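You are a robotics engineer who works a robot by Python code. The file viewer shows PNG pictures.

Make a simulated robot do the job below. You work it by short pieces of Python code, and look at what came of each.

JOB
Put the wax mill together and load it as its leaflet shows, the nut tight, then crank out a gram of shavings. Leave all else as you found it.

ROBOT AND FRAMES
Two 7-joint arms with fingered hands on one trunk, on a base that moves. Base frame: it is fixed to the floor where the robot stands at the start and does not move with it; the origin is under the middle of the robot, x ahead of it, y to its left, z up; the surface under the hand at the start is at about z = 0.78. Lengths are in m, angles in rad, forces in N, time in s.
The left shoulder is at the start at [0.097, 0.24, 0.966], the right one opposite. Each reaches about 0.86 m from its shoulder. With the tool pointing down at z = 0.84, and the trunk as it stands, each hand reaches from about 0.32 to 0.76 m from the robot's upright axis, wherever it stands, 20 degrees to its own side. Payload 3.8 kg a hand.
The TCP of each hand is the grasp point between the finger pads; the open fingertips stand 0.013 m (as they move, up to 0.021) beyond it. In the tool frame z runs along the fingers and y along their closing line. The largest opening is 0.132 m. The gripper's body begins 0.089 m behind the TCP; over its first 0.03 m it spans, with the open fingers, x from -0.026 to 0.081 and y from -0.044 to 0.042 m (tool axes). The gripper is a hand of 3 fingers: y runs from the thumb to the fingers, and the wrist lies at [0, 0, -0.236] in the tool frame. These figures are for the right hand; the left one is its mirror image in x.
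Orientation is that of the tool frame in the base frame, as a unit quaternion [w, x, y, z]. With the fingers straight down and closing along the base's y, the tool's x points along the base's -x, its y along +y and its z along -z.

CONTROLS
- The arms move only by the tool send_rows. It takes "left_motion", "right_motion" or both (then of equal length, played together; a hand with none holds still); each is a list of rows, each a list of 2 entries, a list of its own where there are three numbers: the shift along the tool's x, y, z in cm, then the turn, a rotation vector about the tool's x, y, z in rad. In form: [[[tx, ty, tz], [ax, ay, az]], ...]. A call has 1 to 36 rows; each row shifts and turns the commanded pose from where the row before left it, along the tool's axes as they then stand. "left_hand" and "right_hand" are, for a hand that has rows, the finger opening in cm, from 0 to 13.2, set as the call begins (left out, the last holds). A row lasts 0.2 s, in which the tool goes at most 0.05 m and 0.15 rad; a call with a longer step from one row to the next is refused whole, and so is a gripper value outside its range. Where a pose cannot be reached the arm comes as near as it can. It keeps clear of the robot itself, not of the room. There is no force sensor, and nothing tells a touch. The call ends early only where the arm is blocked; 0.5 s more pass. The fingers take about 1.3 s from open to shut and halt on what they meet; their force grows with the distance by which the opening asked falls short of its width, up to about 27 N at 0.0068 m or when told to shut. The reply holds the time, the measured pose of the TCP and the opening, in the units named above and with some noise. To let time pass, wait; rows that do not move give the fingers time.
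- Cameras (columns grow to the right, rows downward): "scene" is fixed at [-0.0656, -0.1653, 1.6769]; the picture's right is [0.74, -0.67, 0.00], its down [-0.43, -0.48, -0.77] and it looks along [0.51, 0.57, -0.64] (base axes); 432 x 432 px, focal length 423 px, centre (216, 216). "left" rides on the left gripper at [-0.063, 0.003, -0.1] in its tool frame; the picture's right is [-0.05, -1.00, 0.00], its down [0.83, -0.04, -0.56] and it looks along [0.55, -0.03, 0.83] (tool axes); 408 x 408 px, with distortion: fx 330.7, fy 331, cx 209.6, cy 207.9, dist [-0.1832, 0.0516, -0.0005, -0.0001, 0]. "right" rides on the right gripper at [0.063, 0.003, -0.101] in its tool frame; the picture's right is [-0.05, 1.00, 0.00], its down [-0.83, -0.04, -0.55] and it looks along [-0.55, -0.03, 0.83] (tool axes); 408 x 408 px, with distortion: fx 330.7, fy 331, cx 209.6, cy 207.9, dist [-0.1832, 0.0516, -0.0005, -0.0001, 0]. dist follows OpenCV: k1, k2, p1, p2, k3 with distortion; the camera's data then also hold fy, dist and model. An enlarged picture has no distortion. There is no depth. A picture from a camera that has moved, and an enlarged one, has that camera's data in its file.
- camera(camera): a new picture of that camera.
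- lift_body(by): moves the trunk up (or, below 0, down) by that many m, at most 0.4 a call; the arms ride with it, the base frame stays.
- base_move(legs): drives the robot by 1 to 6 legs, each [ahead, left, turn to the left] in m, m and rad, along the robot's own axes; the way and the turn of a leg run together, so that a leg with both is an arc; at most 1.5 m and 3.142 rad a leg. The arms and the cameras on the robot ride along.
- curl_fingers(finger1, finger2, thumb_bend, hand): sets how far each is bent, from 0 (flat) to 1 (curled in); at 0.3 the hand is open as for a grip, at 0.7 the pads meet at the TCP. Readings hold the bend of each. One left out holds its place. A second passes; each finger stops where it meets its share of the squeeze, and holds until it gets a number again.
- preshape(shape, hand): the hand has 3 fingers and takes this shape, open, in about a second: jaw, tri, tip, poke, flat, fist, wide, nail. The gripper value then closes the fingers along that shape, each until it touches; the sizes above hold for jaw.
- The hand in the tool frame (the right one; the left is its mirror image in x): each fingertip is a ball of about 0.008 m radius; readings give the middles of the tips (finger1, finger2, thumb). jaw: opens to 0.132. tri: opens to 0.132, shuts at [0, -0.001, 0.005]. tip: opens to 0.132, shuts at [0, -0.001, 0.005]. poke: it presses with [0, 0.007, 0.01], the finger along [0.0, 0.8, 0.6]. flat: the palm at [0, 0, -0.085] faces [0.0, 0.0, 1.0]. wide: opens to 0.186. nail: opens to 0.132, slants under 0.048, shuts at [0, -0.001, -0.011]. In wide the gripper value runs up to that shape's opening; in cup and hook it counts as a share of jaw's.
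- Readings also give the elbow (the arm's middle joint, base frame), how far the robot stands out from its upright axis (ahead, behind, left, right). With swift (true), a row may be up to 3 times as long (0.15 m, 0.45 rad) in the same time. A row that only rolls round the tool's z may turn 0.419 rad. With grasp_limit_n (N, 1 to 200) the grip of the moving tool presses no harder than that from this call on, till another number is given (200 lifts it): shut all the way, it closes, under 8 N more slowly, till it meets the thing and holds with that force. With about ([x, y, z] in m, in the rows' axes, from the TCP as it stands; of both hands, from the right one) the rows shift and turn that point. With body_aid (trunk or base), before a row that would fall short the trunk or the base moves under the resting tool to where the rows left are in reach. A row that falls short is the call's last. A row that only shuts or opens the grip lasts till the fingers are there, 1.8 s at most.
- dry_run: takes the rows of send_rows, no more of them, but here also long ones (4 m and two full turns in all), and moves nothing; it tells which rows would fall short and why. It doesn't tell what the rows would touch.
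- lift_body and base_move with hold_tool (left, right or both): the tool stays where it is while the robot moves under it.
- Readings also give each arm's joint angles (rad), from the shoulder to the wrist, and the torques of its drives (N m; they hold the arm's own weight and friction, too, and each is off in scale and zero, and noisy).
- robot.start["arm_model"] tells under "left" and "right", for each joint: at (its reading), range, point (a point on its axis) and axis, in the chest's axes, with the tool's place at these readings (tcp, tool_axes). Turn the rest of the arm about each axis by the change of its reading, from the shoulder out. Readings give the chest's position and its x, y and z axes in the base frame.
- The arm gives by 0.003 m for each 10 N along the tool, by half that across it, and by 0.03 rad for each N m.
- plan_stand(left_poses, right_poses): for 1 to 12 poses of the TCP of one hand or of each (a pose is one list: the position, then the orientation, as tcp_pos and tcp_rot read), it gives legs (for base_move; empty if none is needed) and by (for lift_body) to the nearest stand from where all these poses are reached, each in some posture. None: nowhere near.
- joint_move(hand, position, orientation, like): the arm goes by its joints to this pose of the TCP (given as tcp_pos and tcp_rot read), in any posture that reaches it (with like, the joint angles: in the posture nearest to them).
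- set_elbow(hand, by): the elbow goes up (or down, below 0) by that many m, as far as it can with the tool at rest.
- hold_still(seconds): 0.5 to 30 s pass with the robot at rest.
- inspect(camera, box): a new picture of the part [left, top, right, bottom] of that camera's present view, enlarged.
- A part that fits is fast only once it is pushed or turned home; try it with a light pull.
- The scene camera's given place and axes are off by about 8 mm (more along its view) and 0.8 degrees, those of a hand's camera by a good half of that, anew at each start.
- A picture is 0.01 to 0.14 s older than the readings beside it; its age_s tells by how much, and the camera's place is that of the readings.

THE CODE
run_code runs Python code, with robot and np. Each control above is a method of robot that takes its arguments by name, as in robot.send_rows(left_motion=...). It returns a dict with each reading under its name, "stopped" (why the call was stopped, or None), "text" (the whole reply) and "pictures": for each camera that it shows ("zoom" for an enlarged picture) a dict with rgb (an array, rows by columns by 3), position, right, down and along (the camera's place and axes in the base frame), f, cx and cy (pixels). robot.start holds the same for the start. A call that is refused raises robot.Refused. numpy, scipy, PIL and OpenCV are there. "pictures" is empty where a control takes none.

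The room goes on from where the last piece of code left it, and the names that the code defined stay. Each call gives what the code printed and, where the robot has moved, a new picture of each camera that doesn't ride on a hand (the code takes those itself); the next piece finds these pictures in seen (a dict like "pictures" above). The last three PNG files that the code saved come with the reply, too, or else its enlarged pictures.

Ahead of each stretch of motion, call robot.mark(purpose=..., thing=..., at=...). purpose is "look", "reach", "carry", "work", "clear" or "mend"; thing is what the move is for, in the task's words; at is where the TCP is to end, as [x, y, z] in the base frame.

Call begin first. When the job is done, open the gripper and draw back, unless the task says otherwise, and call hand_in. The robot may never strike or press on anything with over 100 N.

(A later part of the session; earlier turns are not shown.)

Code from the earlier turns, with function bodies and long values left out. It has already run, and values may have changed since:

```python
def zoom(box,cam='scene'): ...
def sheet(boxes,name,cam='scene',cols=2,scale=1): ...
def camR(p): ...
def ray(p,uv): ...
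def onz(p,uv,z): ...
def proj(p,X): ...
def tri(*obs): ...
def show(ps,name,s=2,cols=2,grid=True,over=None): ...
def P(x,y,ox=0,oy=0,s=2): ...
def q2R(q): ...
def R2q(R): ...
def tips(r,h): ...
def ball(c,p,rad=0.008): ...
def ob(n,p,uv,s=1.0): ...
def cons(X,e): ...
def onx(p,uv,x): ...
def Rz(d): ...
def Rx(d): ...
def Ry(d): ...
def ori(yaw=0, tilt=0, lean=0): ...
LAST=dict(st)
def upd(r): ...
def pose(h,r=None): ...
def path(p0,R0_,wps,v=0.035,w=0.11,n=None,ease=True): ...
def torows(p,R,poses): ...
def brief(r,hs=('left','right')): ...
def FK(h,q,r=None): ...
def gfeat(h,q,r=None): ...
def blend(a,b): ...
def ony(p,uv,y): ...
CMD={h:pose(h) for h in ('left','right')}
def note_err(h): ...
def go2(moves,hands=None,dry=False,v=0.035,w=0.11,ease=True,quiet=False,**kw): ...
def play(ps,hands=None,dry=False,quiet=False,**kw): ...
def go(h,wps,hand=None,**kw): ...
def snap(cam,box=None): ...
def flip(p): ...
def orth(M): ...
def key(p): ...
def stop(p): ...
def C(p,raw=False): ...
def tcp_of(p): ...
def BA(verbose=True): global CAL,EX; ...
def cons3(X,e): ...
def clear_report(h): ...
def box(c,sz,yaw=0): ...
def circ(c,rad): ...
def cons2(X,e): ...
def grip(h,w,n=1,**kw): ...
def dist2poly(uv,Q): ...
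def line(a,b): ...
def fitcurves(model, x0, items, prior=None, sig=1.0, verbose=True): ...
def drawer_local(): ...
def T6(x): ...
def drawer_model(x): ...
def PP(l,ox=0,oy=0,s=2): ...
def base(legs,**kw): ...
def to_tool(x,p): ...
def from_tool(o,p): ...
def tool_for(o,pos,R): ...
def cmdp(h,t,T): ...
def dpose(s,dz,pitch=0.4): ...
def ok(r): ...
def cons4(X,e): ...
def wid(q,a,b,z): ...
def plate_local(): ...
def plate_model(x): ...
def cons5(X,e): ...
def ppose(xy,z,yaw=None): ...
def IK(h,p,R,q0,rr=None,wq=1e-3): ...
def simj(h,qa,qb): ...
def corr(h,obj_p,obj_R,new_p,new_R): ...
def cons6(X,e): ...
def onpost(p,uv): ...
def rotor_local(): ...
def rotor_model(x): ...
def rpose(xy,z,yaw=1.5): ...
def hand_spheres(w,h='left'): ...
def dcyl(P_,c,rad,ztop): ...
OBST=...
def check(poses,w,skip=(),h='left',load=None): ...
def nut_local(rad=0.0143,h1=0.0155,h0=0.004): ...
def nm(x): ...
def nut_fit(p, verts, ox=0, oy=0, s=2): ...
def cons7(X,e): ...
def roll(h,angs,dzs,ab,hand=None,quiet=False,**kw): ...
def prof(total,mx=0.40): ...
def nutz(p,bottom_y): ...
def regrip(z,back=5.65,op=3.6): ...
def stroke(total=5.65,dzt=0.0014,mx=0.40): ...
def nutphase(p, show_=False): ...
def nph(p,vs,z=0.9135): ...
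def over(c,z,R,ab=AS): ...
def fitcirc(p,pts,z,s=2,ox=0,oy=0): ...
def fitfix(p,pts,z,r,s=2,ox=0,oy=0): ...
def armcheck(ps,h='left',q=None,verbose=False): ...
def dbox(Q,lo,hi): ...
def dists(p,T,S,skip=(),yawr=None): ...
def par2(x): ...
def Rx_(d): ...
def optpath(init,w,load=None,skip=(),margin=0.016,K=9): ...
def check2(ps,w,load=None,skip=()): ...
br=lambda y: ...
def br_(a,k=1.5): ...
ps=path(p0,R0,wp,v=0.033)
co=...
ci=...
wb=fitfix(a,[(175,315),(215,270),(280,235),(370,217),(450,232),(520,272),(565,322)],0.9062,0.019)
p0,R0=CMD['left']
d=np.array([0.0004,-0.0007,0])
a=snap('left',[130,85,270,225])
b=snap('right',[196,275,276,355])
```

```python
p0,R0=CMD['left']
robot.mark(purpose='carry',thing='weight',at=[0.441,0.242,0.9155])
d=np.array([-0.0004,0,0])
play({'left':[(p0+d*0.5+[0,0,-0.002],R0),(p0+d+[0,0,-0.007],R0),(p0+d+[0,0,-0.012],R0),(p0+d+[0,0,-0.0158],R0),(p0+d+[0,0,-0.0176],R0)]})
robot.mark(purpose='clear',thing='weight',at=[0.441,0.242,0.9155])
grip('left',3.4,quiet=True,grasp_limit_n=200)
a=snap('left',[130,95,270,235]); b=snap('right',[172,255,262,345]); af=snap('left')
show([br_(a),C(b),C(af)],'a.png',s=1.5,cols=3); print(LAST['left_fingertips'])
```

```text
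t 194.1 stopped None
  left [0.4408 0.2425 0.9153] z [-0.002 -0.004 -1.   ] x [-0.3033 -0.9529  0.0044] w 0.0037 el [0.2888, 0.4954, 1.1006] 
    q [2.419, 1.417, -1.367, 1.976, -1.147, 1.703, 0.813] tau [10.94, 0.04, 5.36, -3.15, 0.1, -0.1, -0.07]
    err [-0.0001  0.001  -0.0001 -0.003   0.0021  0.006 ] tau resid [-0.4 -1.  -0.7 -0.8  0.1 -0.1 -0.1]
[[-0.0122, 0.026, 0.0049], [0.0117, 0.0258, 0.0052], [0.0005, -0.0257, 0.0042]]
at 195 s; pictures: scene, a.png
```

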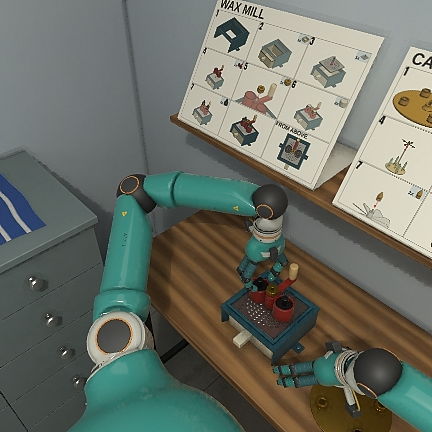

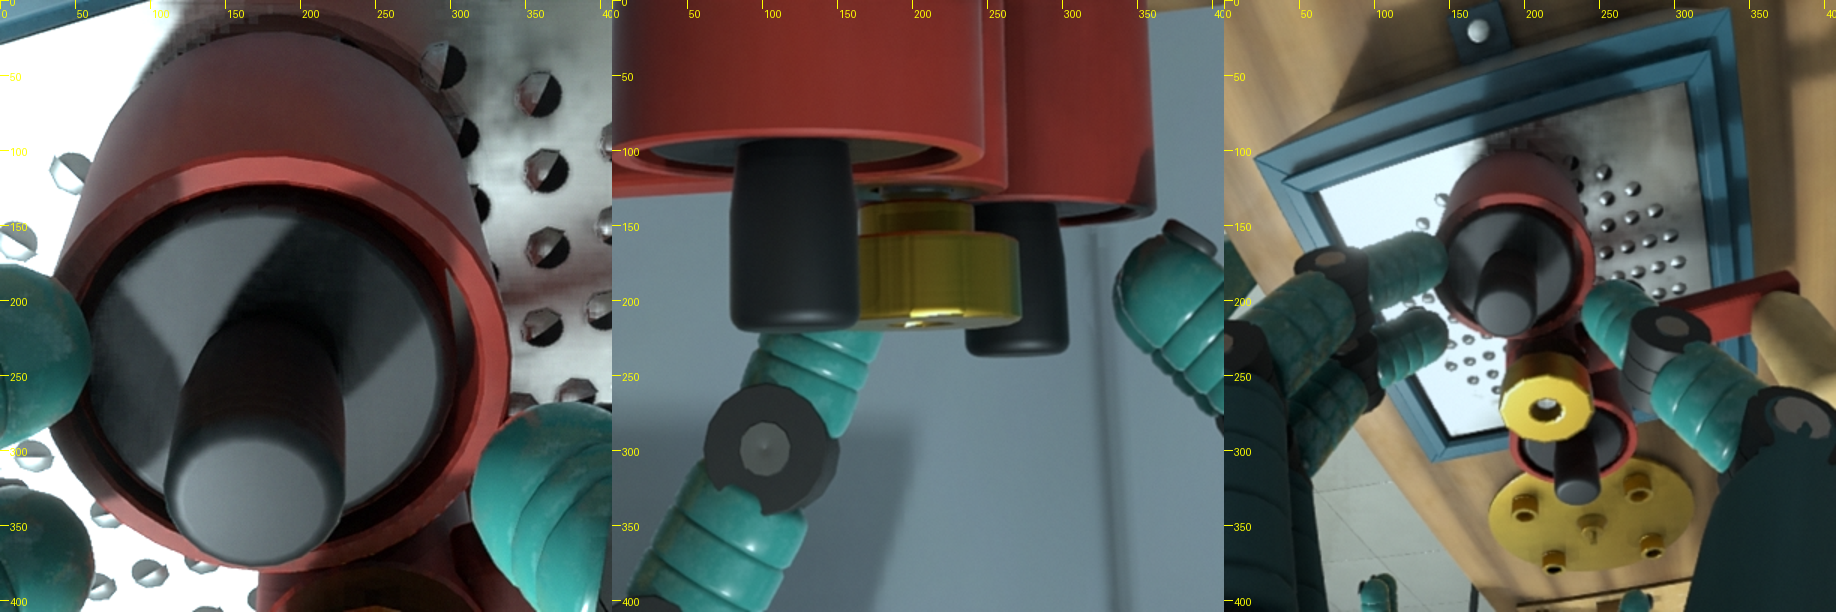

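```python
OBST.pop('wR',None)
PC=np.array([0.4397,0.2067]); RC=0.074
def knobpose(th,yaw,lean,z=0.922,r=RC,ab=(0.0,0.0015,0.0048),rx=0):
    R=Rx_(rx)@ori(yaw,0,lean); k=np.r_[PC+r*np.array([np.cos(th),np.sin(th)]),z]; return k-R@np.array(ab),R
def crankcheck(fn,w=0.018):
    S=hand_spheres(w); out={}; ps=[]
    for d in range(0,360,15):
        th=np.radians(d); p,R=fn(th); ps.append((p,R)); dd=dists(p,R,S,('knob',),yawr=d)
        Q=p+S[:,:3]@R.T; v=np.array([-np.sin(th),np.cos(th)])
        dd['stems']=np.minimum(dcyl(Q,PC+0.037*v,0.009,0.917),dcyl(Q,PC-0.037*v,0.009,0.917))-S[:,3]
        for k,x in dd.items():
            if k not in out or x.min()<out[k][0]: out[k]=(round(float(x.min()),3),d)
    print({k:v for k,v in out.items() if v[0]<0.035}); return ps
for yaw,lean in ((0,20),(0,18),(90,20),(45,20)):
    print(yaw,lean); ps=crankcheck(lambda th:knobpose(th,yaw,lean)); qs=armcheck(ps)
    print('  max IK err',max(IK('left',p,R,q)[1] for (p,R),q in zip(ps,qs)).round(4))
print(LAST['chest position'],LAST['stands out'])
```

```text
0 20
{'shelf': (0.032, 0), 'cups': (0.032, 270), 'arm': (0.012, 270), 'rhand': (0.001, 270), 'nut': (0.02, 300), 'stems': (0.03, 270)}
forearm axis to shelf 0.074 q min [ 2.4   1.17 -1.36  1.99 -1.47  1.57 -0.44] max [ 2.56  1.69 -1.23  2.48 -1.25  1.61  0.1 ]
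  max IK err 0.0
0 18
{'shelf': (0.024, 0), 'cups': (0.033, 330), 'arm': (0.013, 345), 'rhand': (0.001, 270), 'nut': (0.021, 300), 'stems': (0.031, 270)}
forearm axis to shelf 0.066 q min [ 2.39  1.16 -1.35  1.96 -1.44  1.59 -0.46] max [ 2.55  1.67 -1.23  2.45 -1.23  1.62  0.07]
  max IK err 0.0
90 20
{'shelf': (0.031, 0), 'cups': (0.026, 0), 'arm': (0.011, 0), 'rhand': (0.018, 270), 'nut': (0.016, 345), 'stems': (0.023, 345)}
forearm axis to shelf 0.073 q min [ 2.43  1.17 -1.39  1.99 -1.46  1.55  1.12] max [ 2.59  1.69 -1.28  2.47 -1.25  1.6   1.65]
  max IK err 0.0
45 20
{'shelf': (0.031, 0), 'cups': (0.026, 0), 'arm': (0.01, 345), 'rhand': (0.014, 270), 'nut': (0.017, 345), 'stems': (0.024, 315)}
forearm axis to shelf 0.073 q min [ 2.41  1.17 -1.38  1.99 -1.47  1.56  0.34] max [ 2.58  1.69 -1.25  2.48 -1.25  1.6   0.88]
  max IK err 0.0
[0.0402, 0.0359, 0.9779] [0.527, 0.294, 0.525, 0.492]
at 195 s; pictures: none, as the robot has not moved
```

```python
k1=snap('right',[125,265,193,333]); k2=snap('scene',[258,250,330,322]); k3=snap('left',[300,150,408,258])
def knobov(th,pc=PC,r=RC):
    k=pc+r*np.array([np.cos(th),np.sin(th)]); return [circ(np.r_[k,z],0.011) for z in (0.905,0.922,0.934)]+[circ(np.r_[pc,0.9135],0.0134)]
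show([C(k1),C(k2),br_(k3,1.1)],'a.png',s=1.5,cols=3,over=knobov(np.radians(1.5)))
```

```text
at 195 s; pictures: a.png
```

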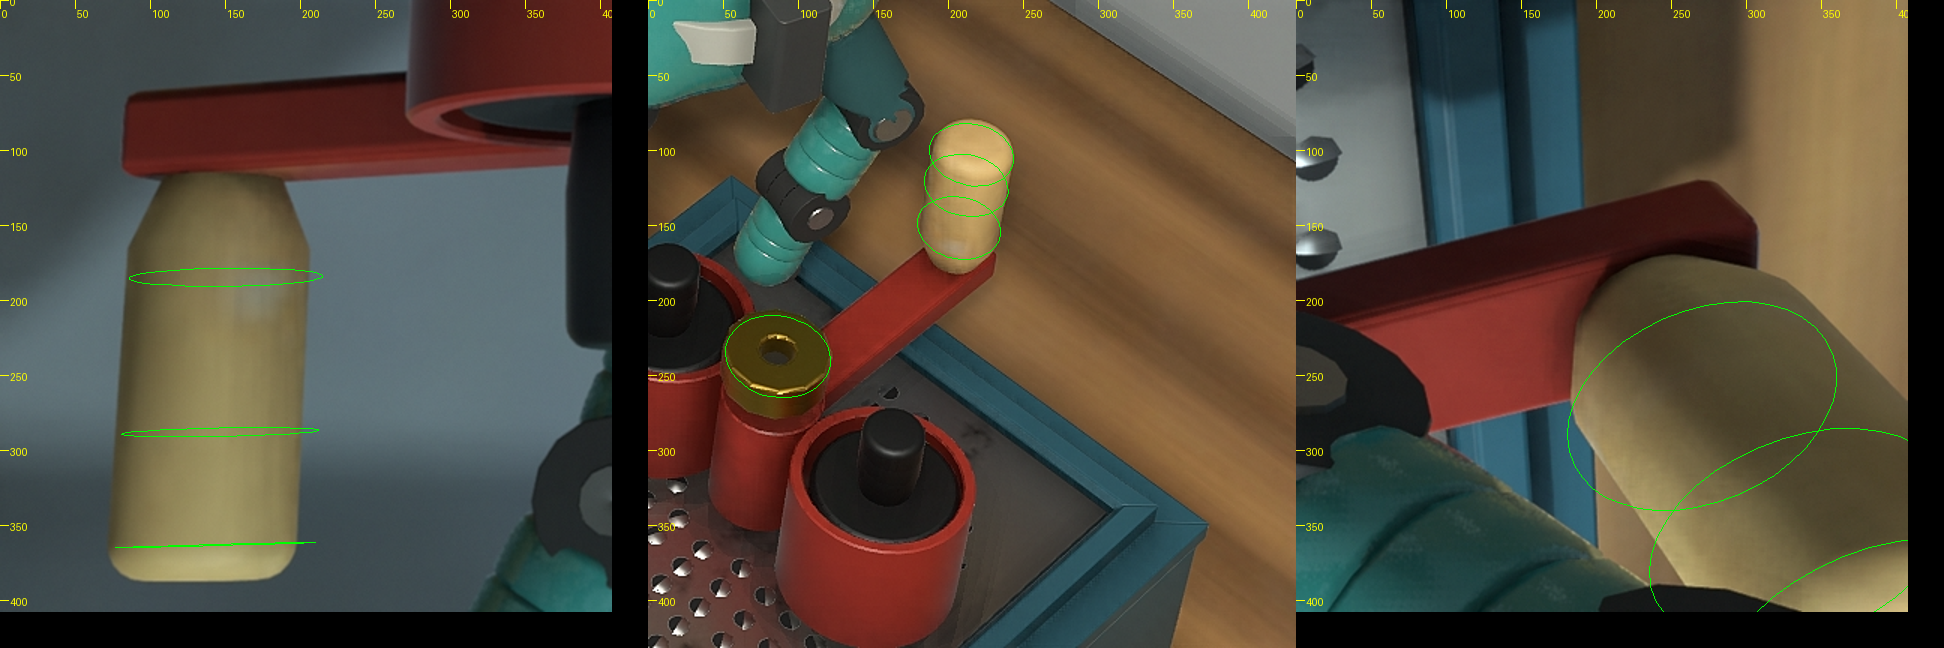

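```python
PC=np.array([0.4396,0.2069]); RC=0.075; LEAN=18
OBST['wR']=((0.4415,0.1697),0.009,0.917); OBST['wL']=((0.4395,0.2442),0.009,0.917)
p0,R0=CMD['left']; TH=np.radians(1.8)
pk,Rk=cmdp('left',*knobpose(TH,0,LEAN))
wp=[(p0+[-0.001,0,0.026],ori(70,0,2)),((0.446,0.232,0.950),ori(42,0,9)),((0.474,0.214,0.951),ori(12,0,17)),(pk+[-0.010,0,0.018],Rk),(pk,Rk)]
ps=path(p0,R0,wp,v=0.025,w=0.12); check2(ps,0.042); armcheck(ps); r=play({'left':ps},dry=True); assert ok(r)
robot.mark(purpose='reach',thing='crank',at=[float(v) for v in pk])
r=play({'left':ps},{'left':4.2})
a=snap('left',[110,90,290,270]); k1=snap('right',[110,260,200,350]); k2=snap('scene',[258,240,330,312])
show([br_(a,1.1),C(k1),C(k2)],'a.png',s=1.5,cols=3,over=knobov(TH,PC,RC))
REF0=[snap('right',[178,258,246,326]),snap('right',[200,268,268,336])]; REFL0=snap('left',[60,230,340,408])
show(REF0+[REFL0],'b.png',s=1.5,cols=3)
```

```text
{'shelf': (0.024, 14), 'knob': (0.009, 13), 'cups': (0.014, 0), 'arm': (0.019, 0), 'nut': (0.018, 0), 'wL': (0.011, 0)}
forearm axis to shelf 0.066 q min [ 2.37  1.32 -1.36  1.96 -1.46  1.61 -0.38] max [ 2.47  1.42 -1.25  2.05 -1.13  1.75  0.8 ]
15 every row is in reach
left fingertips at the last pose, as now bent (base frame): [[0.525, 0.235, 0.925], [0.502, 0.235, 0.917], [0.513, 0.183, 0.922]]
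t 198.9 stopped None
  left [0.5122 0.2095 0.9259] z [ 0.3043 -0.002  -0.9526] x [-0.9526 -0.0003 -0.3043] w 0.0419 el [0.315, 0.4748, 1.0903] 
    q [2.363, 1.319, -1.272, 1.967, -1.456, 1.616, -0.382] tau [12.5, 1.09, 5.95, -3.41, -0.31, -0.18, 0.08]
    err [-0.0002  0.0011 -0.0007 -0.001   0.0049 -0.0003] tau resid [ 0.5 -0.7 -0.1 -1.2 -0.3 -0.2  0.1]
at 199 s; pictures: scene, a.png, b.png
```

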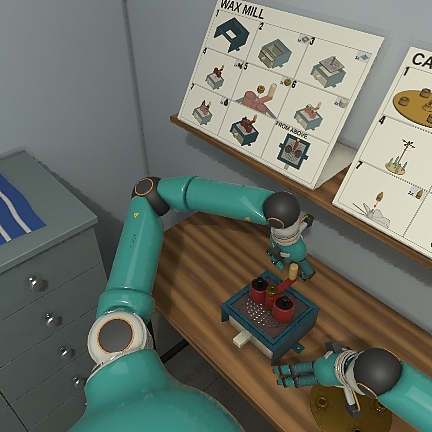

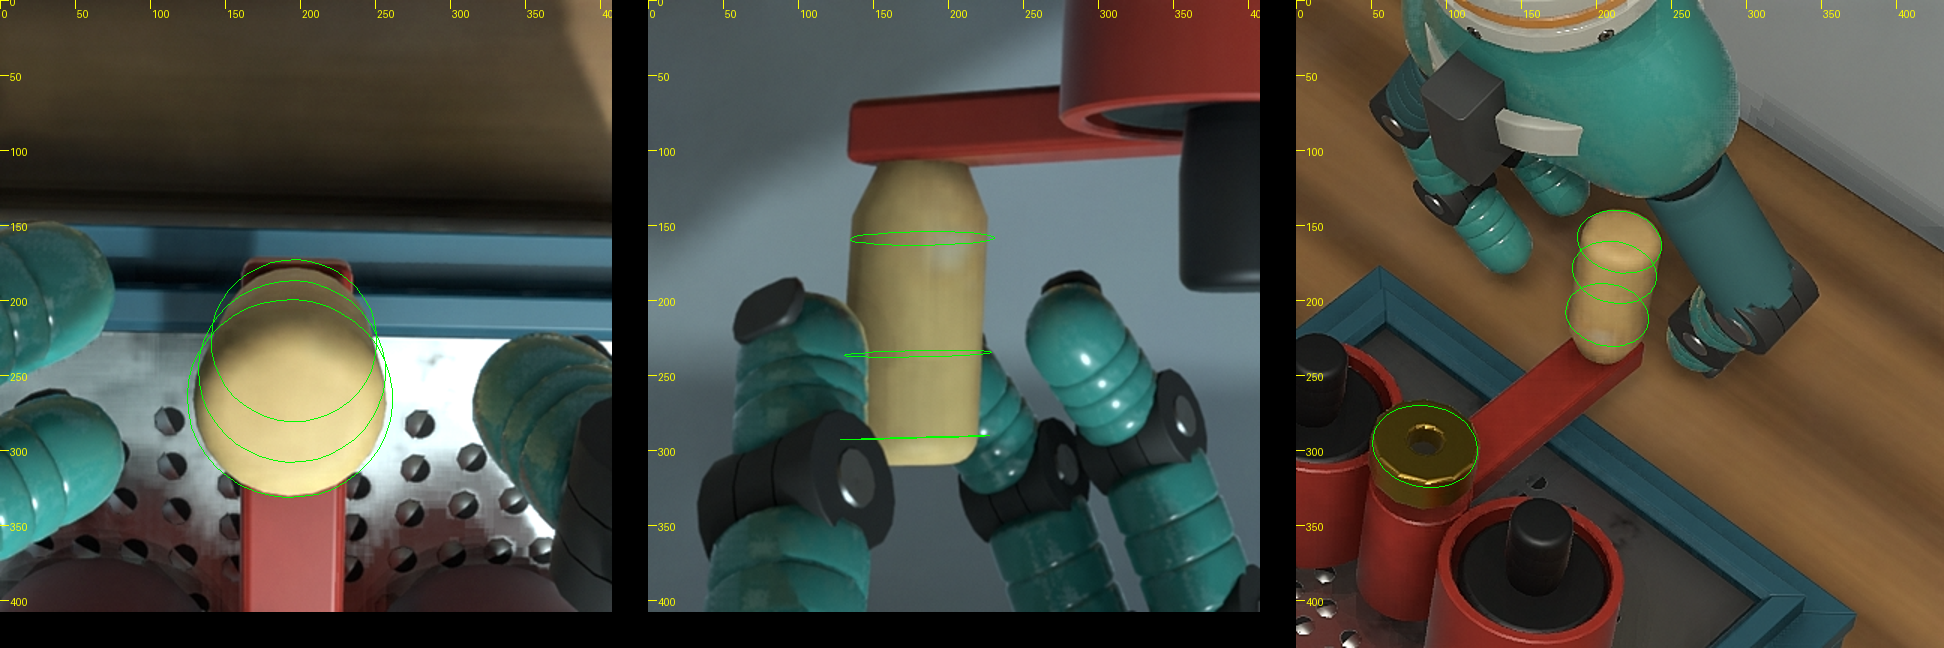

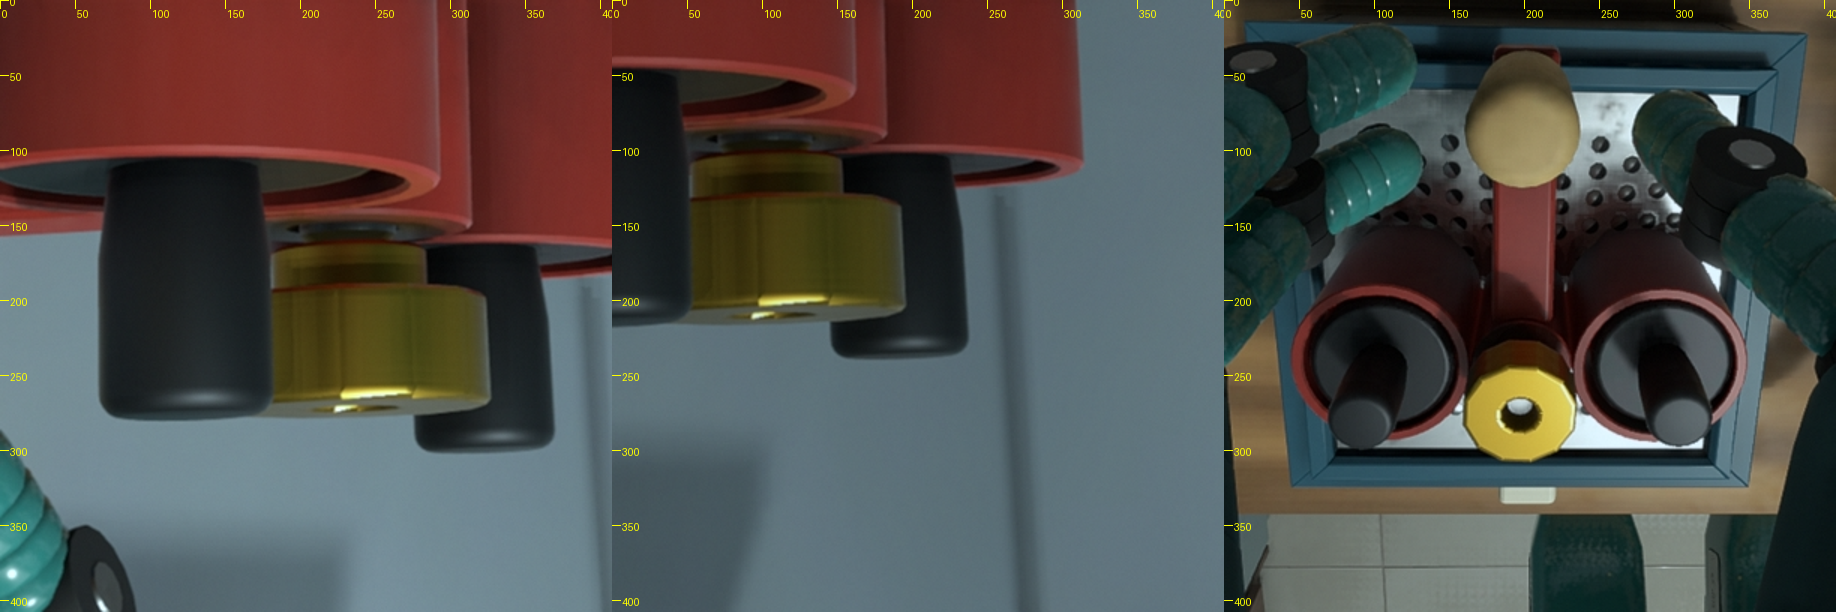

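```python
def crank(deg,step=15.0,extra=0.0012,dry=False,ein=True,eout=True,**kw):
    global TH
    n=int(np.ceil(abs(deg)/step+(0.5 if ein else 0)+(0.5 if eout else 0)-1e-9)); w=np.ones(n)
    if ein: w[0]=0.5
    if eout: w[-1]=0.5
    th=TH+np.radians(deg)*np.cumsum(w)/w.sum(); ex=np.full(n,extra); ex[0]*=0.3; ex[-1]=0
    if n>2: ex[1]*=0.8; ex[-2]*=0.6
    ps=[cmdp('left',*knobpose(t,0,LEAN,r=RC+e)) for t,e in zip(th,ex)]
    r=play({'left':ps},dry=dry,**kw)
    if not dry: TH=th[-1]
    return r
print(ok(crank(360,dry=True)))
robot.mark(purpose='work',thing='crank',at=[float(v) for v in knobpose(TH+np.pi/2,0,LEAN)[0]])
grip('left',1.45)
print(LAST['left_fingertips'])
g0=snap('left',[60,130,340,408]); k0=snap('right',[110,230,290,408])
r=crank(88.2,step=12,extra=0.0008)
print(LAST['left_fingertips'])
g1=snap('left',[60,130,340,408]); k1=snap('right',[140,230,320,408])
show([br_(g0,1.2),br_(g1,1.2),C(k0),C(k1)],'a.png',s=2,cols=2)
```

```text
25 every row is in reach
left fingertips at the last pose, as now bent (base frame): [[0.526, 0.238, 0.925], [0.503, 0.238, 0.917], [0.514, 0.179, 0.922]]
True
t 200.2 stopped None
  left [0.5124 0.2094 0.9262] z [ 0.3043 -0.0017 -0.9526] x [-0.9526 -0.0023 -0.3043] w 0.0176 el [0.315, 0.4748, 1.0903] 
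    q [2.363, 1.319, -1.272, 1.965, -1.456, 1.616, -0.382] tau [13.24, 0.36, 5.63, -3.36, -0.21, -0.15, -0.08]
    err [ 0.      0.001  -0.0004 -0.0013  0.0049  0.0017] tau resid [ 1.2 -1.4 -0.4 -1.1 -0.2 -0.2 -0.1]
[[-0.0117, 0.0135, 0.0042], [0.0122, 0.0133, 0.0042], [0.0006, -0.0158, 0.0031]]
t 202.5 stopped None
  left [0.439  0.2823 0.9254] z [ 0.3062 -0.0036 -0.952 ] x [-0.952  -0.0026 -0.3062] w 0.0162 el [0.2312, 0.5401, 1.0856] 
    q [2.353, 1.649, -1.22, 2.241, -1.351, 1.607, -0.422] tau [8.99, 0.35, 5.26, -3.29, 0.02, 0.08, 0.0]
    err [ 0.0006  0.0012 -0.0012 -0.0033  0.0029  0.0013] tau resid [ 0.6 -0.2  0.1 -0.5  0.   0.1  0. ]
[[-0.0122, 0.0148, 0.0045], [0.0131, 0.0146, 0.0041], [0.0001, -0.0172, 0.0045]]
at 202 s; pictures: scene, a.png
```

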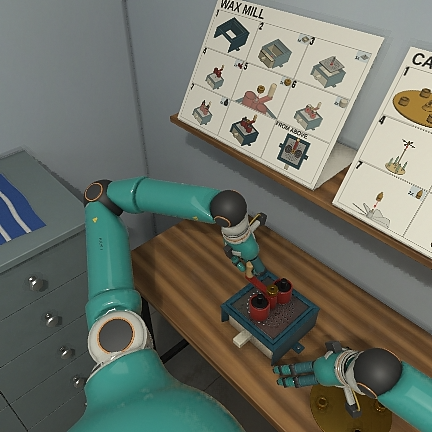

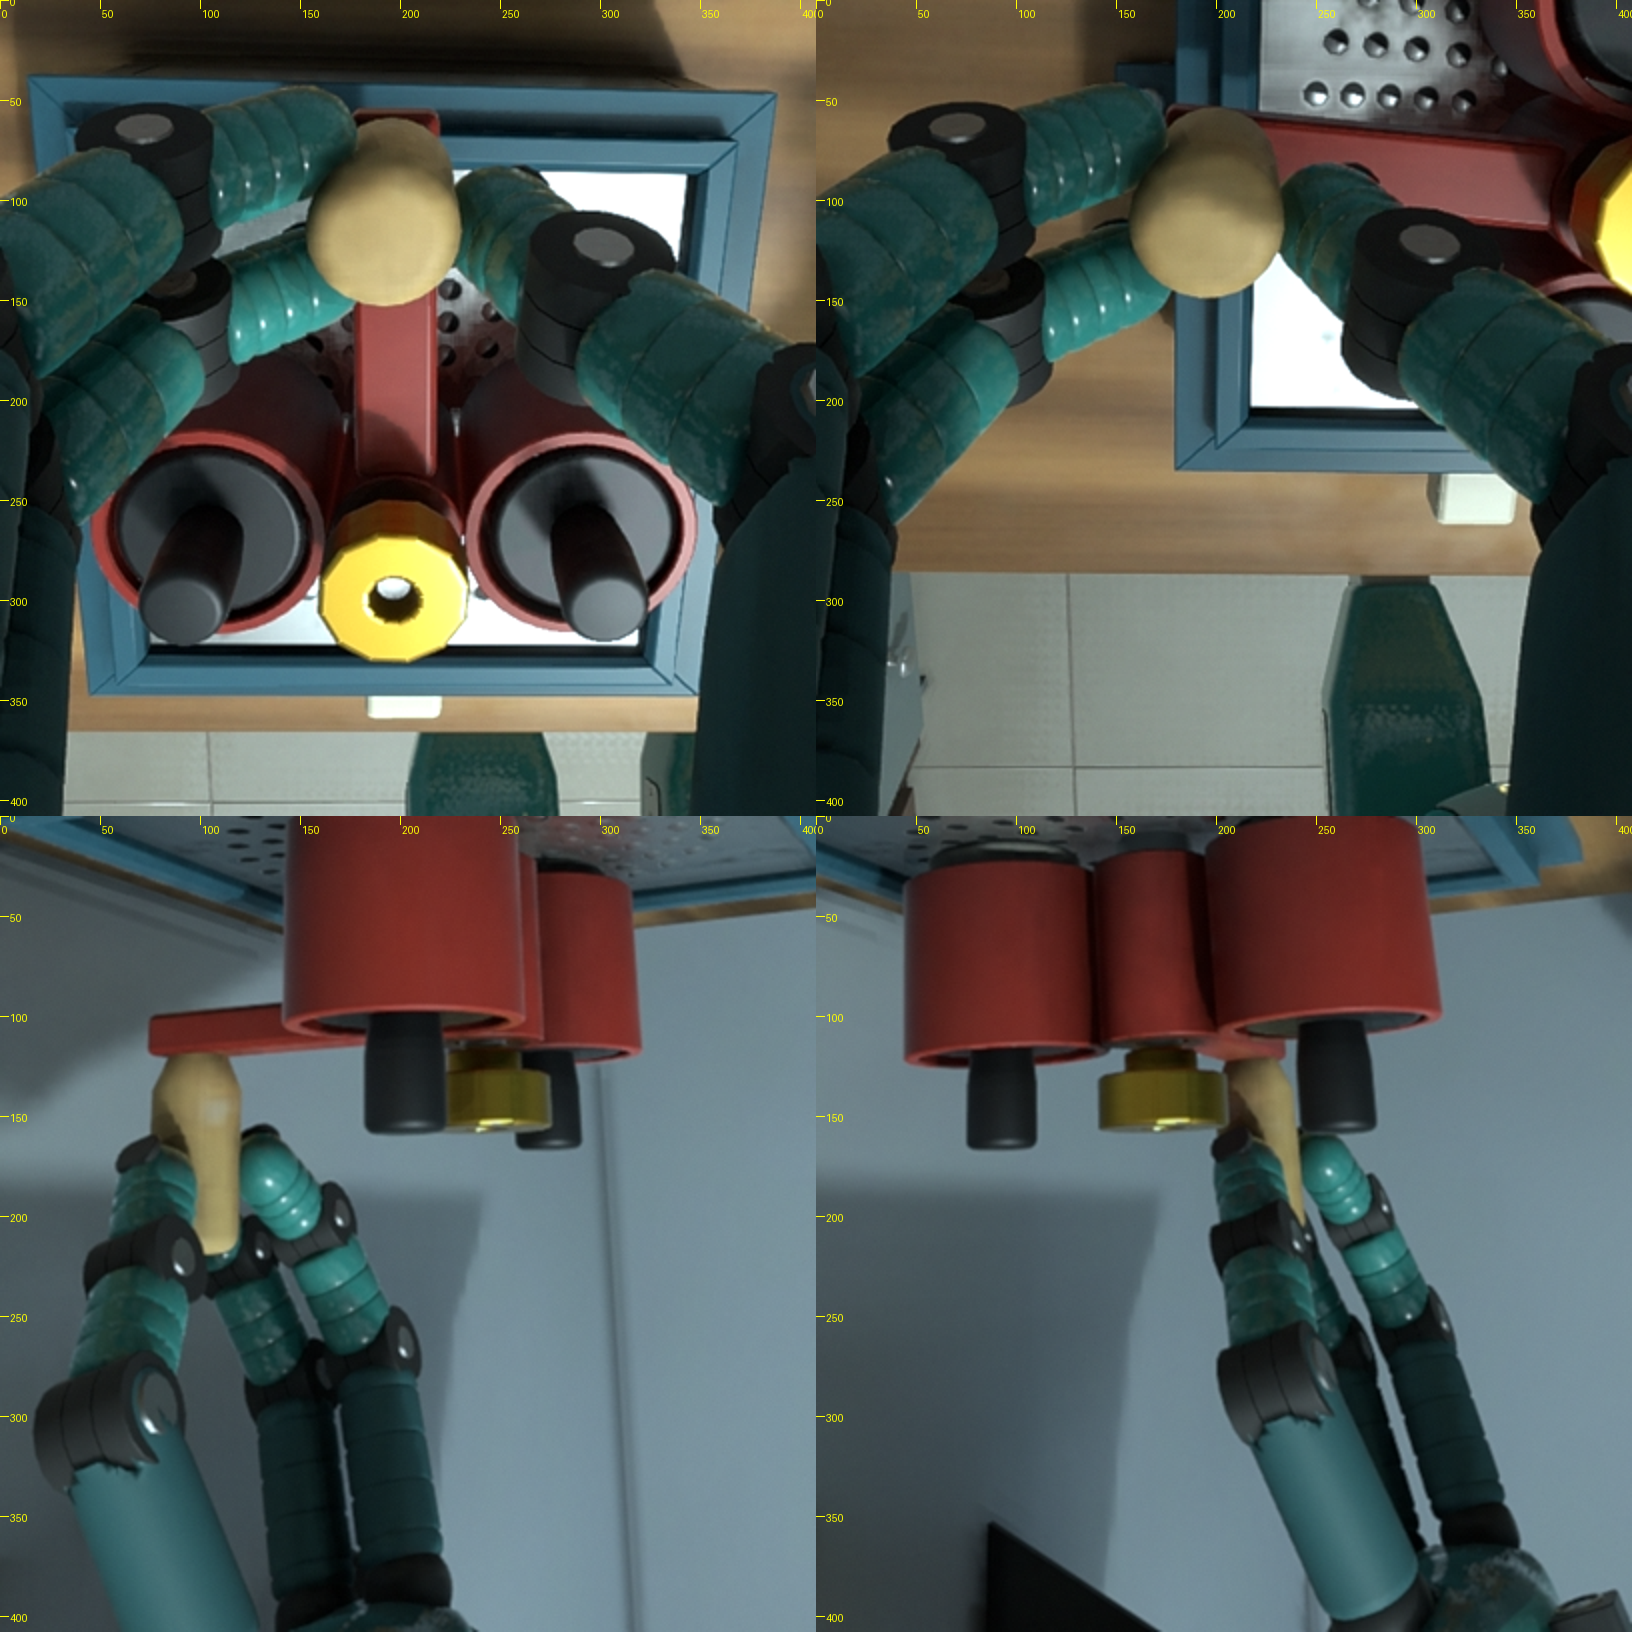

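```python
k1=snap('right',[205,255,273,323]); k2=snap('scene',[225,240,297,312]); k3=snap('right',[150,205,290,345]); k4=snap('left',[150,140,260,250])
show([br_(k1,1.6),C(k2),br_(k3,1.5),br_(k4,1.0)],'a.png',s=2,cols=2)
```

```text
at 202 s; pictures: a.png
```

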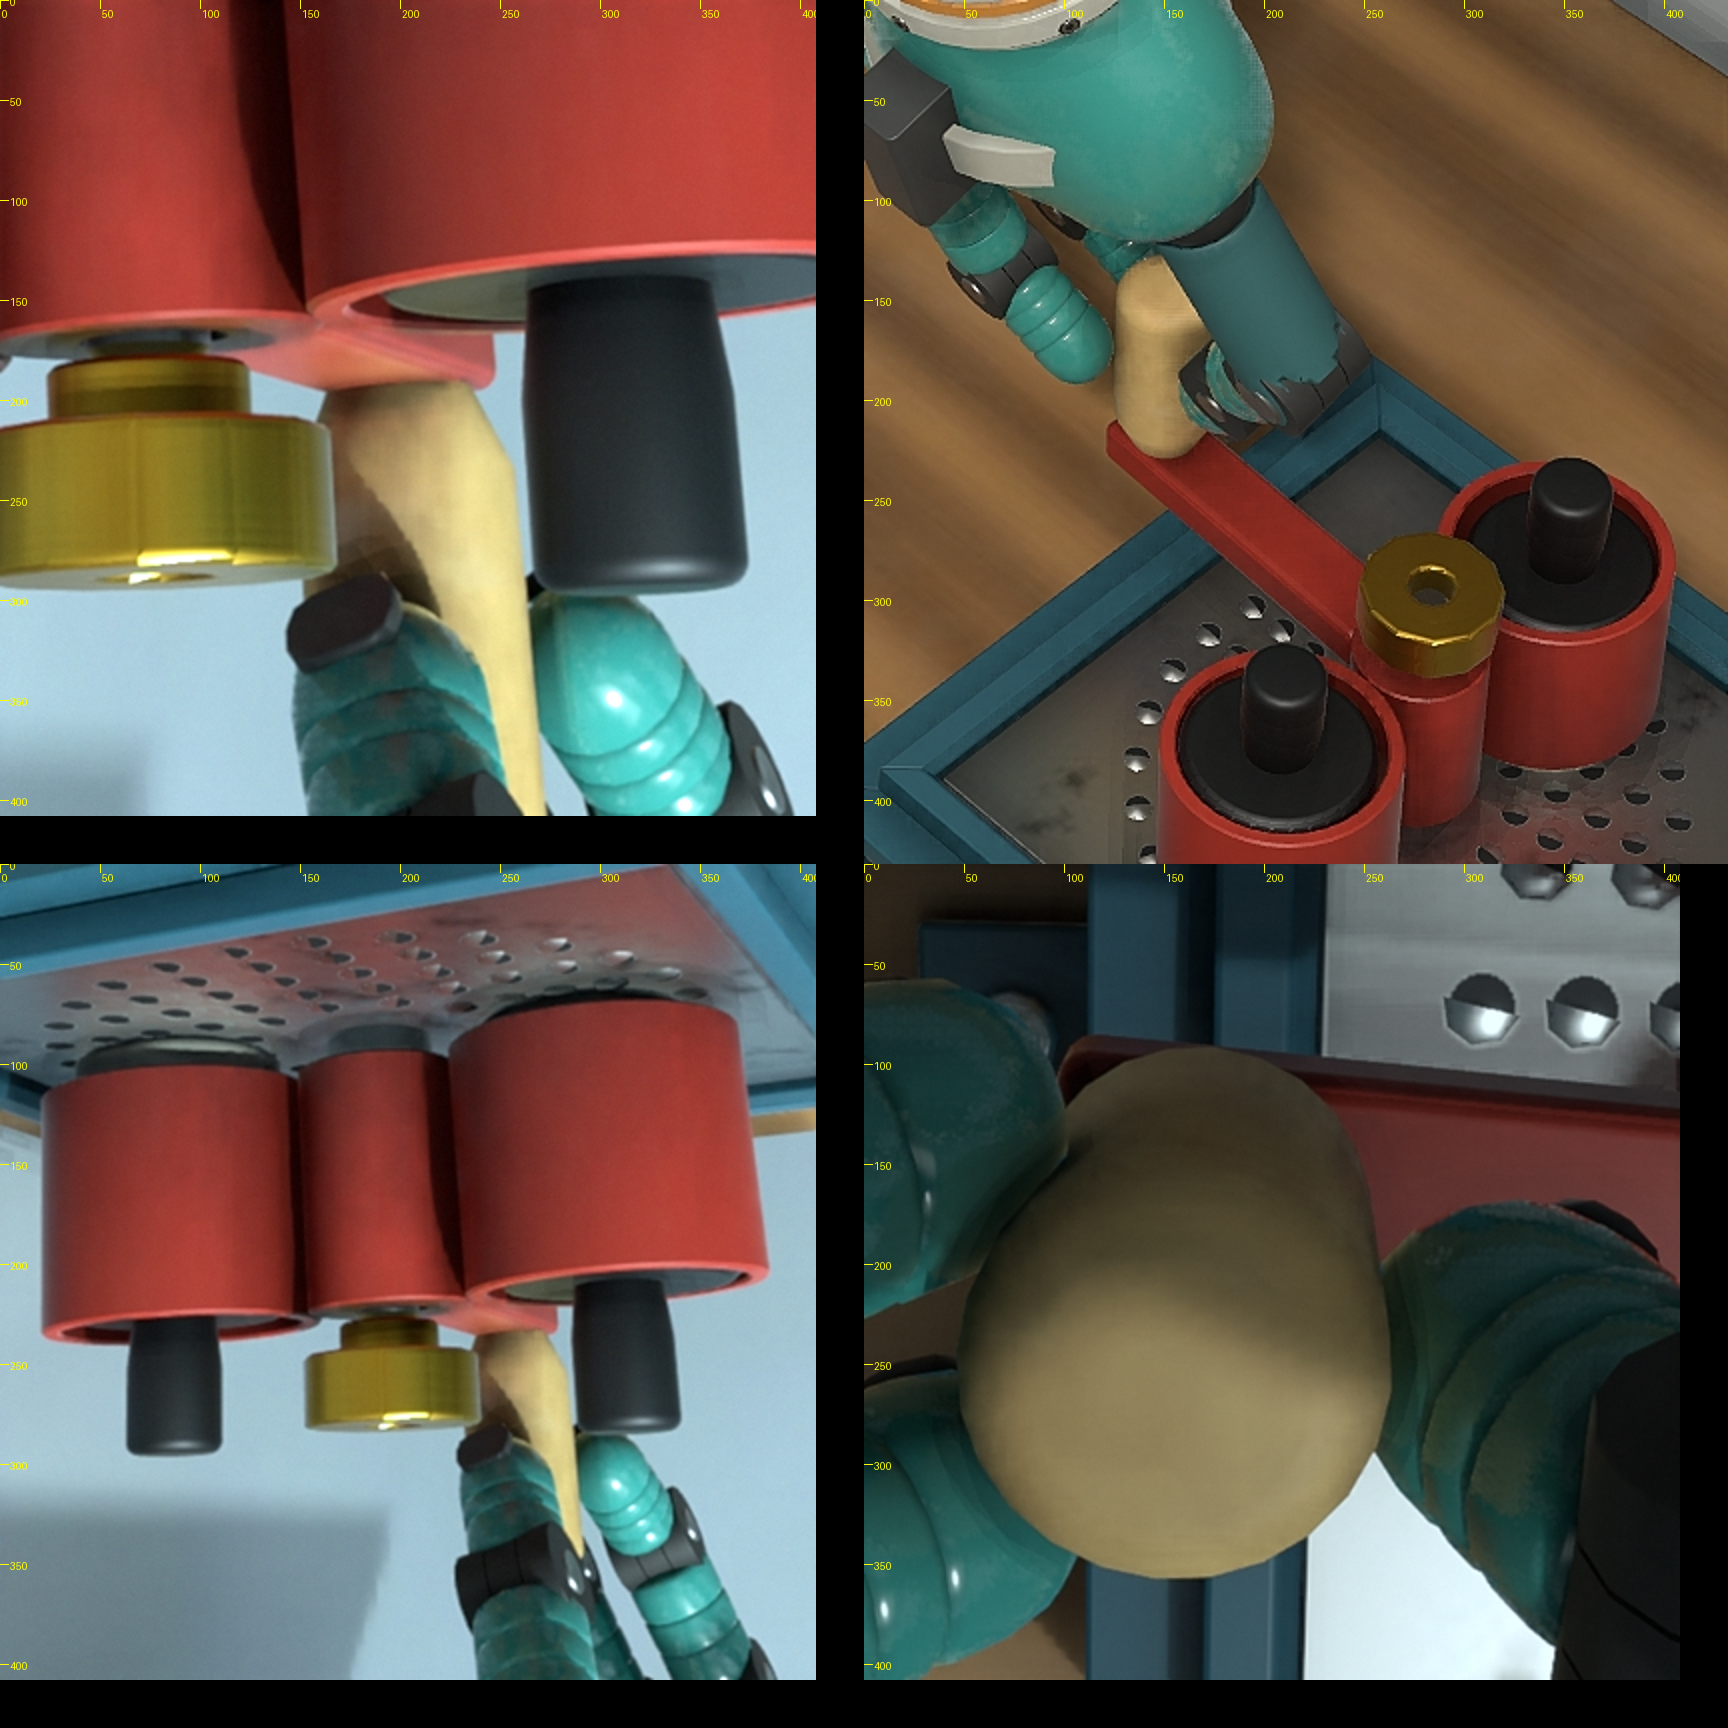

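```python
robot.mark(purpose='work',thing='crank',at=[float(v) for v in knobpose(0,0,LEAN)[0]])
PC=np.array([0.4396,0.2064])
r=crank(271.8,step=15,extra=0.0012)
print(np.degrees(TH),LAST['left_fingertips'])
def refs(): return [snap('right',[178,258,246,326]),snap('right',[200,268,268,336]),snap('left',[60,230,340,408])]
REF1=refs()
show(REF0+[REFL0]+REF1,'a.png',s=1.5,cols=3)
```

```text
t 207.0 stopped None
  left [0.5139 0.2068 0.9263] z [ 0.3062 -0.0036 -0.952 ] x [-0.952  -0.0026 -0.3062] w 0.0158 el [0.3128, 0.4739, 1.0944] 
    q [2.391, 1.319, -1.306, 1.962, -1.449, 1.6, -0.382] tau [12.14, 0.65, 5.52, -2.62, -0.18, 0.18, 0.02]
    err [ 0.0005 -0.0012 -0.0003 -0.0033  0.0029  0.0013] tau resid [ 0.1 -1.  -0.5 -0.3 -0.2  0.2  0. ]
361.8 [[-0.0116, 0.013, 0.0042], [0.0114, 0.0141, 0.0058], [0.0001, -0.0172, 0.0045]]
at 207 s; pictures: scene, a.png
```

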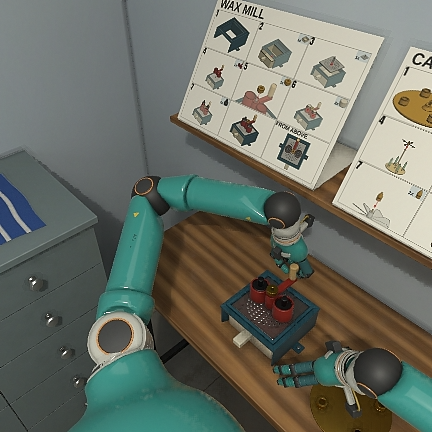

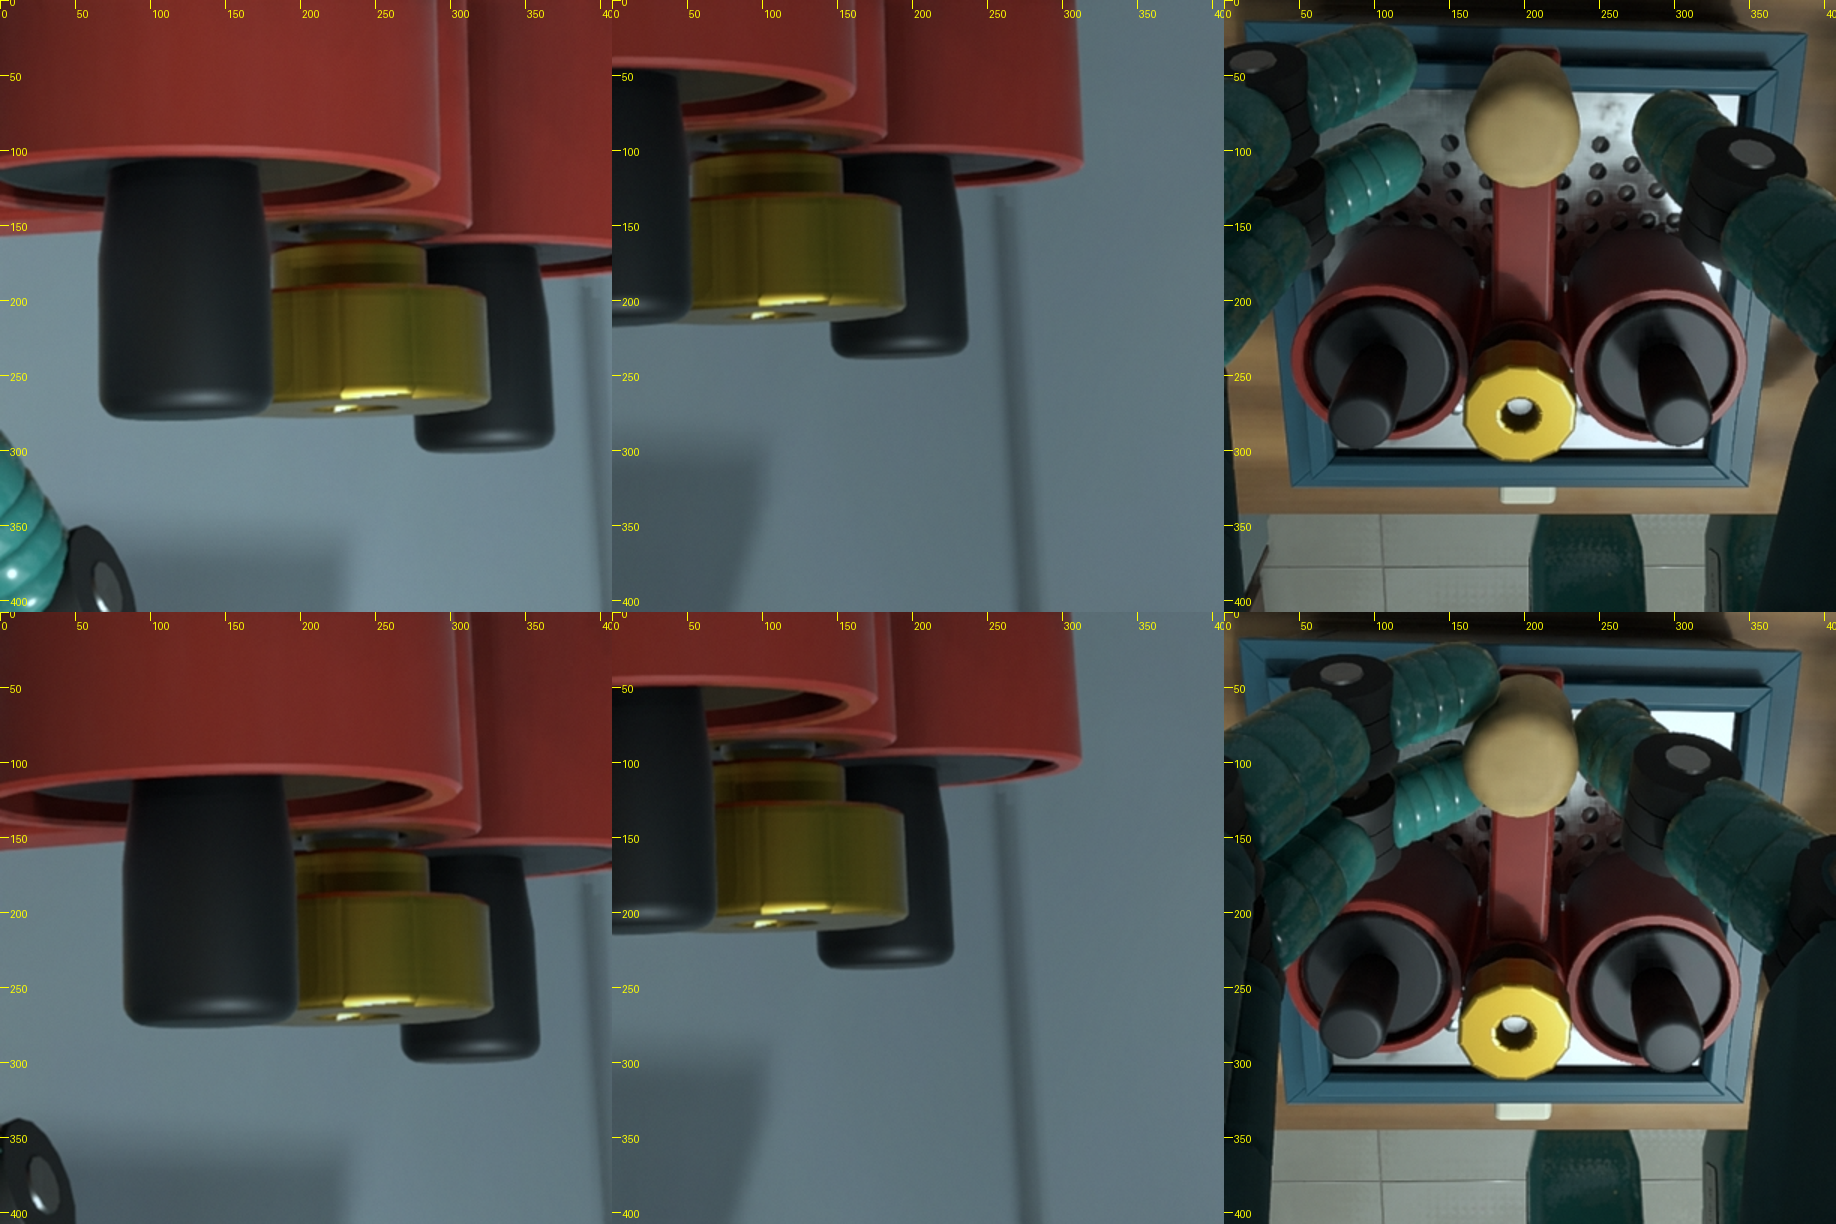

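```python
def edge_row(img,cols,r0,r1):
    g=img.astype(float)[:,:,2]; out=[]
    for c in cols:
        v=g[r0:r1,c]; bg=v[-6:].mean(); idx=np.where(np.abs(v-bg)>0.5*np.abs(v-bg).max())[0][-1]
        lo=v[max(idx-4,0)]; h=(lo+bg)/2
        j=idx-4
        while j<len(v)-2 and not (v[j]-h)*(v[j+1]-h)<=0: j+=1
        out.append(r0+j+(h-v[j])/(v[j+1]-v[j]+1e-9))
    return float(np.median(out))
def heights(p):
    im=p['rgb']; g=im.astype(float).mean(2)
    row=g[288]; d=np.where(row[230:]<70)[0]+230; cf=int(d.mean())
    row=im[250].astype(float); d=np.where((row.max(1)<60)&(np.arange(408)>40)&(np.arange(408)<230)&(row[:,2]>row[:,0]))[0]; cn=int(d.mean())
    near=edge_row(im,range(cn-15,cn+15),262,300); far=edge_row(im,range(cf-12,cf+12),280,322); nut=edge_row(im,range(228,252),268,296)
    return dict(cn=cn,cf=cf,near=round(near,2),far=round(far,2),nut=round(nut,2),dn=round((near-nut)/7.3,3),df=round((far-nut)/5.75,3))
print(heights(REF0[0])); print(heights(REF1[0]))
robot.mark(purpose='work',thing='crank',at=[float(v) for v in knobpose(0,0,LEAN)[0]])
r=crank(540,step=15.5,extra=0.0012); print(LAST['left_fingertips'])
m1=snap('left',[60,130,340,408])
assert not r['stopped'] and LAST['left_grip_width']>0.0145
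r=crank(540,step=15.5,extra=0.0012); print(np.degrees(TH),LAST['left_fingertips'])
REF4=refs(); print(heights(REF4[0]))
show(REF4+[m1,snap('right',[150,205,290,345]),snap('scene',[225,275,305,355])],'a.png',s=1.5,cols=3)
```

```text
{'cn': 124, 'cf': 319, 'near': 279.77, 'far': 301.03, 'nut': 276.09, 'dn': 0.505, 'df': 4.338}
{'cn': 142, 'cf': 309, 'near': 276.65, 'far': 299.69, 'nut': 273.71, 'dn': 0.403, 'df': 4.518}
t 214.7 stopped None
  left [0.3626 0.2052 0.925 ] z [ 0.3062 -0.0017 -0.952 ] x [-0.952  -0.0023 -0.3062] w 0.0139 el [0.2718, 0.4984, 1.1169] 
    q [2.501, 1.456, -1.203, 2.452, -1.232, 1.623, 0.005] tau [9.31, -0.25, 4.54, -4.04, -0.16, -0.26, -0.07]
    err [-0.0009  0.002  -0.0016 -0.0013  0.0029  0.0017] tau resid [ 1.1 -0.4  0.4 -0.5 -0.2 -0.3 -0.1]
[[-0.0125, 0.0152, 0.0051], [0.0112, 0.0128, 0.0039], [0.0004, -0.0163, 0.0038]]
Traceback (most recent call last):
  File "code123", line 20, in <module>
    assert not r['stopped'] and LAST['left_grip_width']>0.0145
           ^^^^^^^^^^^^^^^^^^^^^^^^^^^^^^^^^^^^^^^^^^^^^^^^^^^
AssertionError
at 215 s; pictures: scene, 502_zoom.png
```

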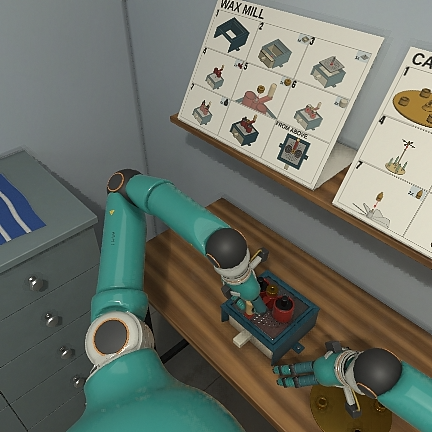

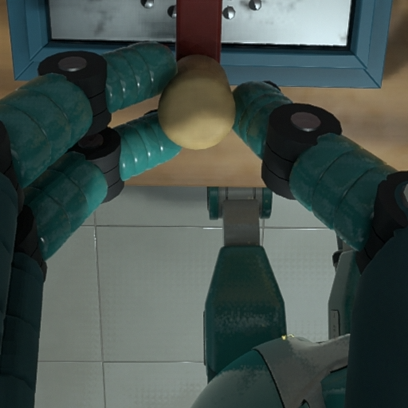

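```python
h25=snap('right',[178,258,246,326])
r=crank(540,step=15.5,extra=0.0012); print(np.degrees(TH),LAST['left_fingertips'])
REF4=refs(); print(heights(REF4[0]))
show(REF4+[h25,snap('right',[150,205,290,345]),snap('scene',[225,275,305,355])],'a.png',s=1.5,cols=3)
```

```text
t 222.3 stopped None
  left [0.5134 0.2091 0.9262] z [ 0.3062 -0.0036 -0.952 ] x [-0.952  -0.0026 -0.3062] w 0.0152 el [0.3127, 0.4746, 1.0999] 
    q [2.395, 1.321, -1.318, 1.962, -1.447, 1.592, -0.386] tau [12.76, 0.74, 6.02, -2.96, -0.22, -0.16, 0.06]
    err [ 0.      0.0011 -0.0004 -0.0033  0.0029  0.0013] tau resid [ 0.8 -0.9 -0.  -0.7 -0.2 -0.2  0.1]
1441.8000000000002 [[-0.0125, 0.0152, 0.0051], [0.0125, 0.0166, 0.0046], [-0.0004, -0.0177, 0.0049]]
code123:12: RuntimeWarning: Mean of empty slice.
  row=g[288]; d=np.where(row[230:]<70)[0]+230; cf=int(d.mean())
numpy/_core/_methods.py:144: RuntimeWarning: invalid value encountered in scalar divide
  ret = ret.dtype.type(ret / rcount)
Traceback (most recent call last):
  File "code124", line 3, in <module>
    REF4=refs(); print(heights(REF4[0]))
                       ~~~~~~~^^^^^^^^^
  File "code123", line 12, in heights
    row=g[288]; d=np.where(row[230:]<70)[0]+230; cf=int(d.mean())
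                                                    ~~~^^^^^^^^^^
ValueError: cannot convert float NaN to integer
at 222 s; pictures: scene, 506_zoom.png, 507_zoom.png, 508_zoom.png
```

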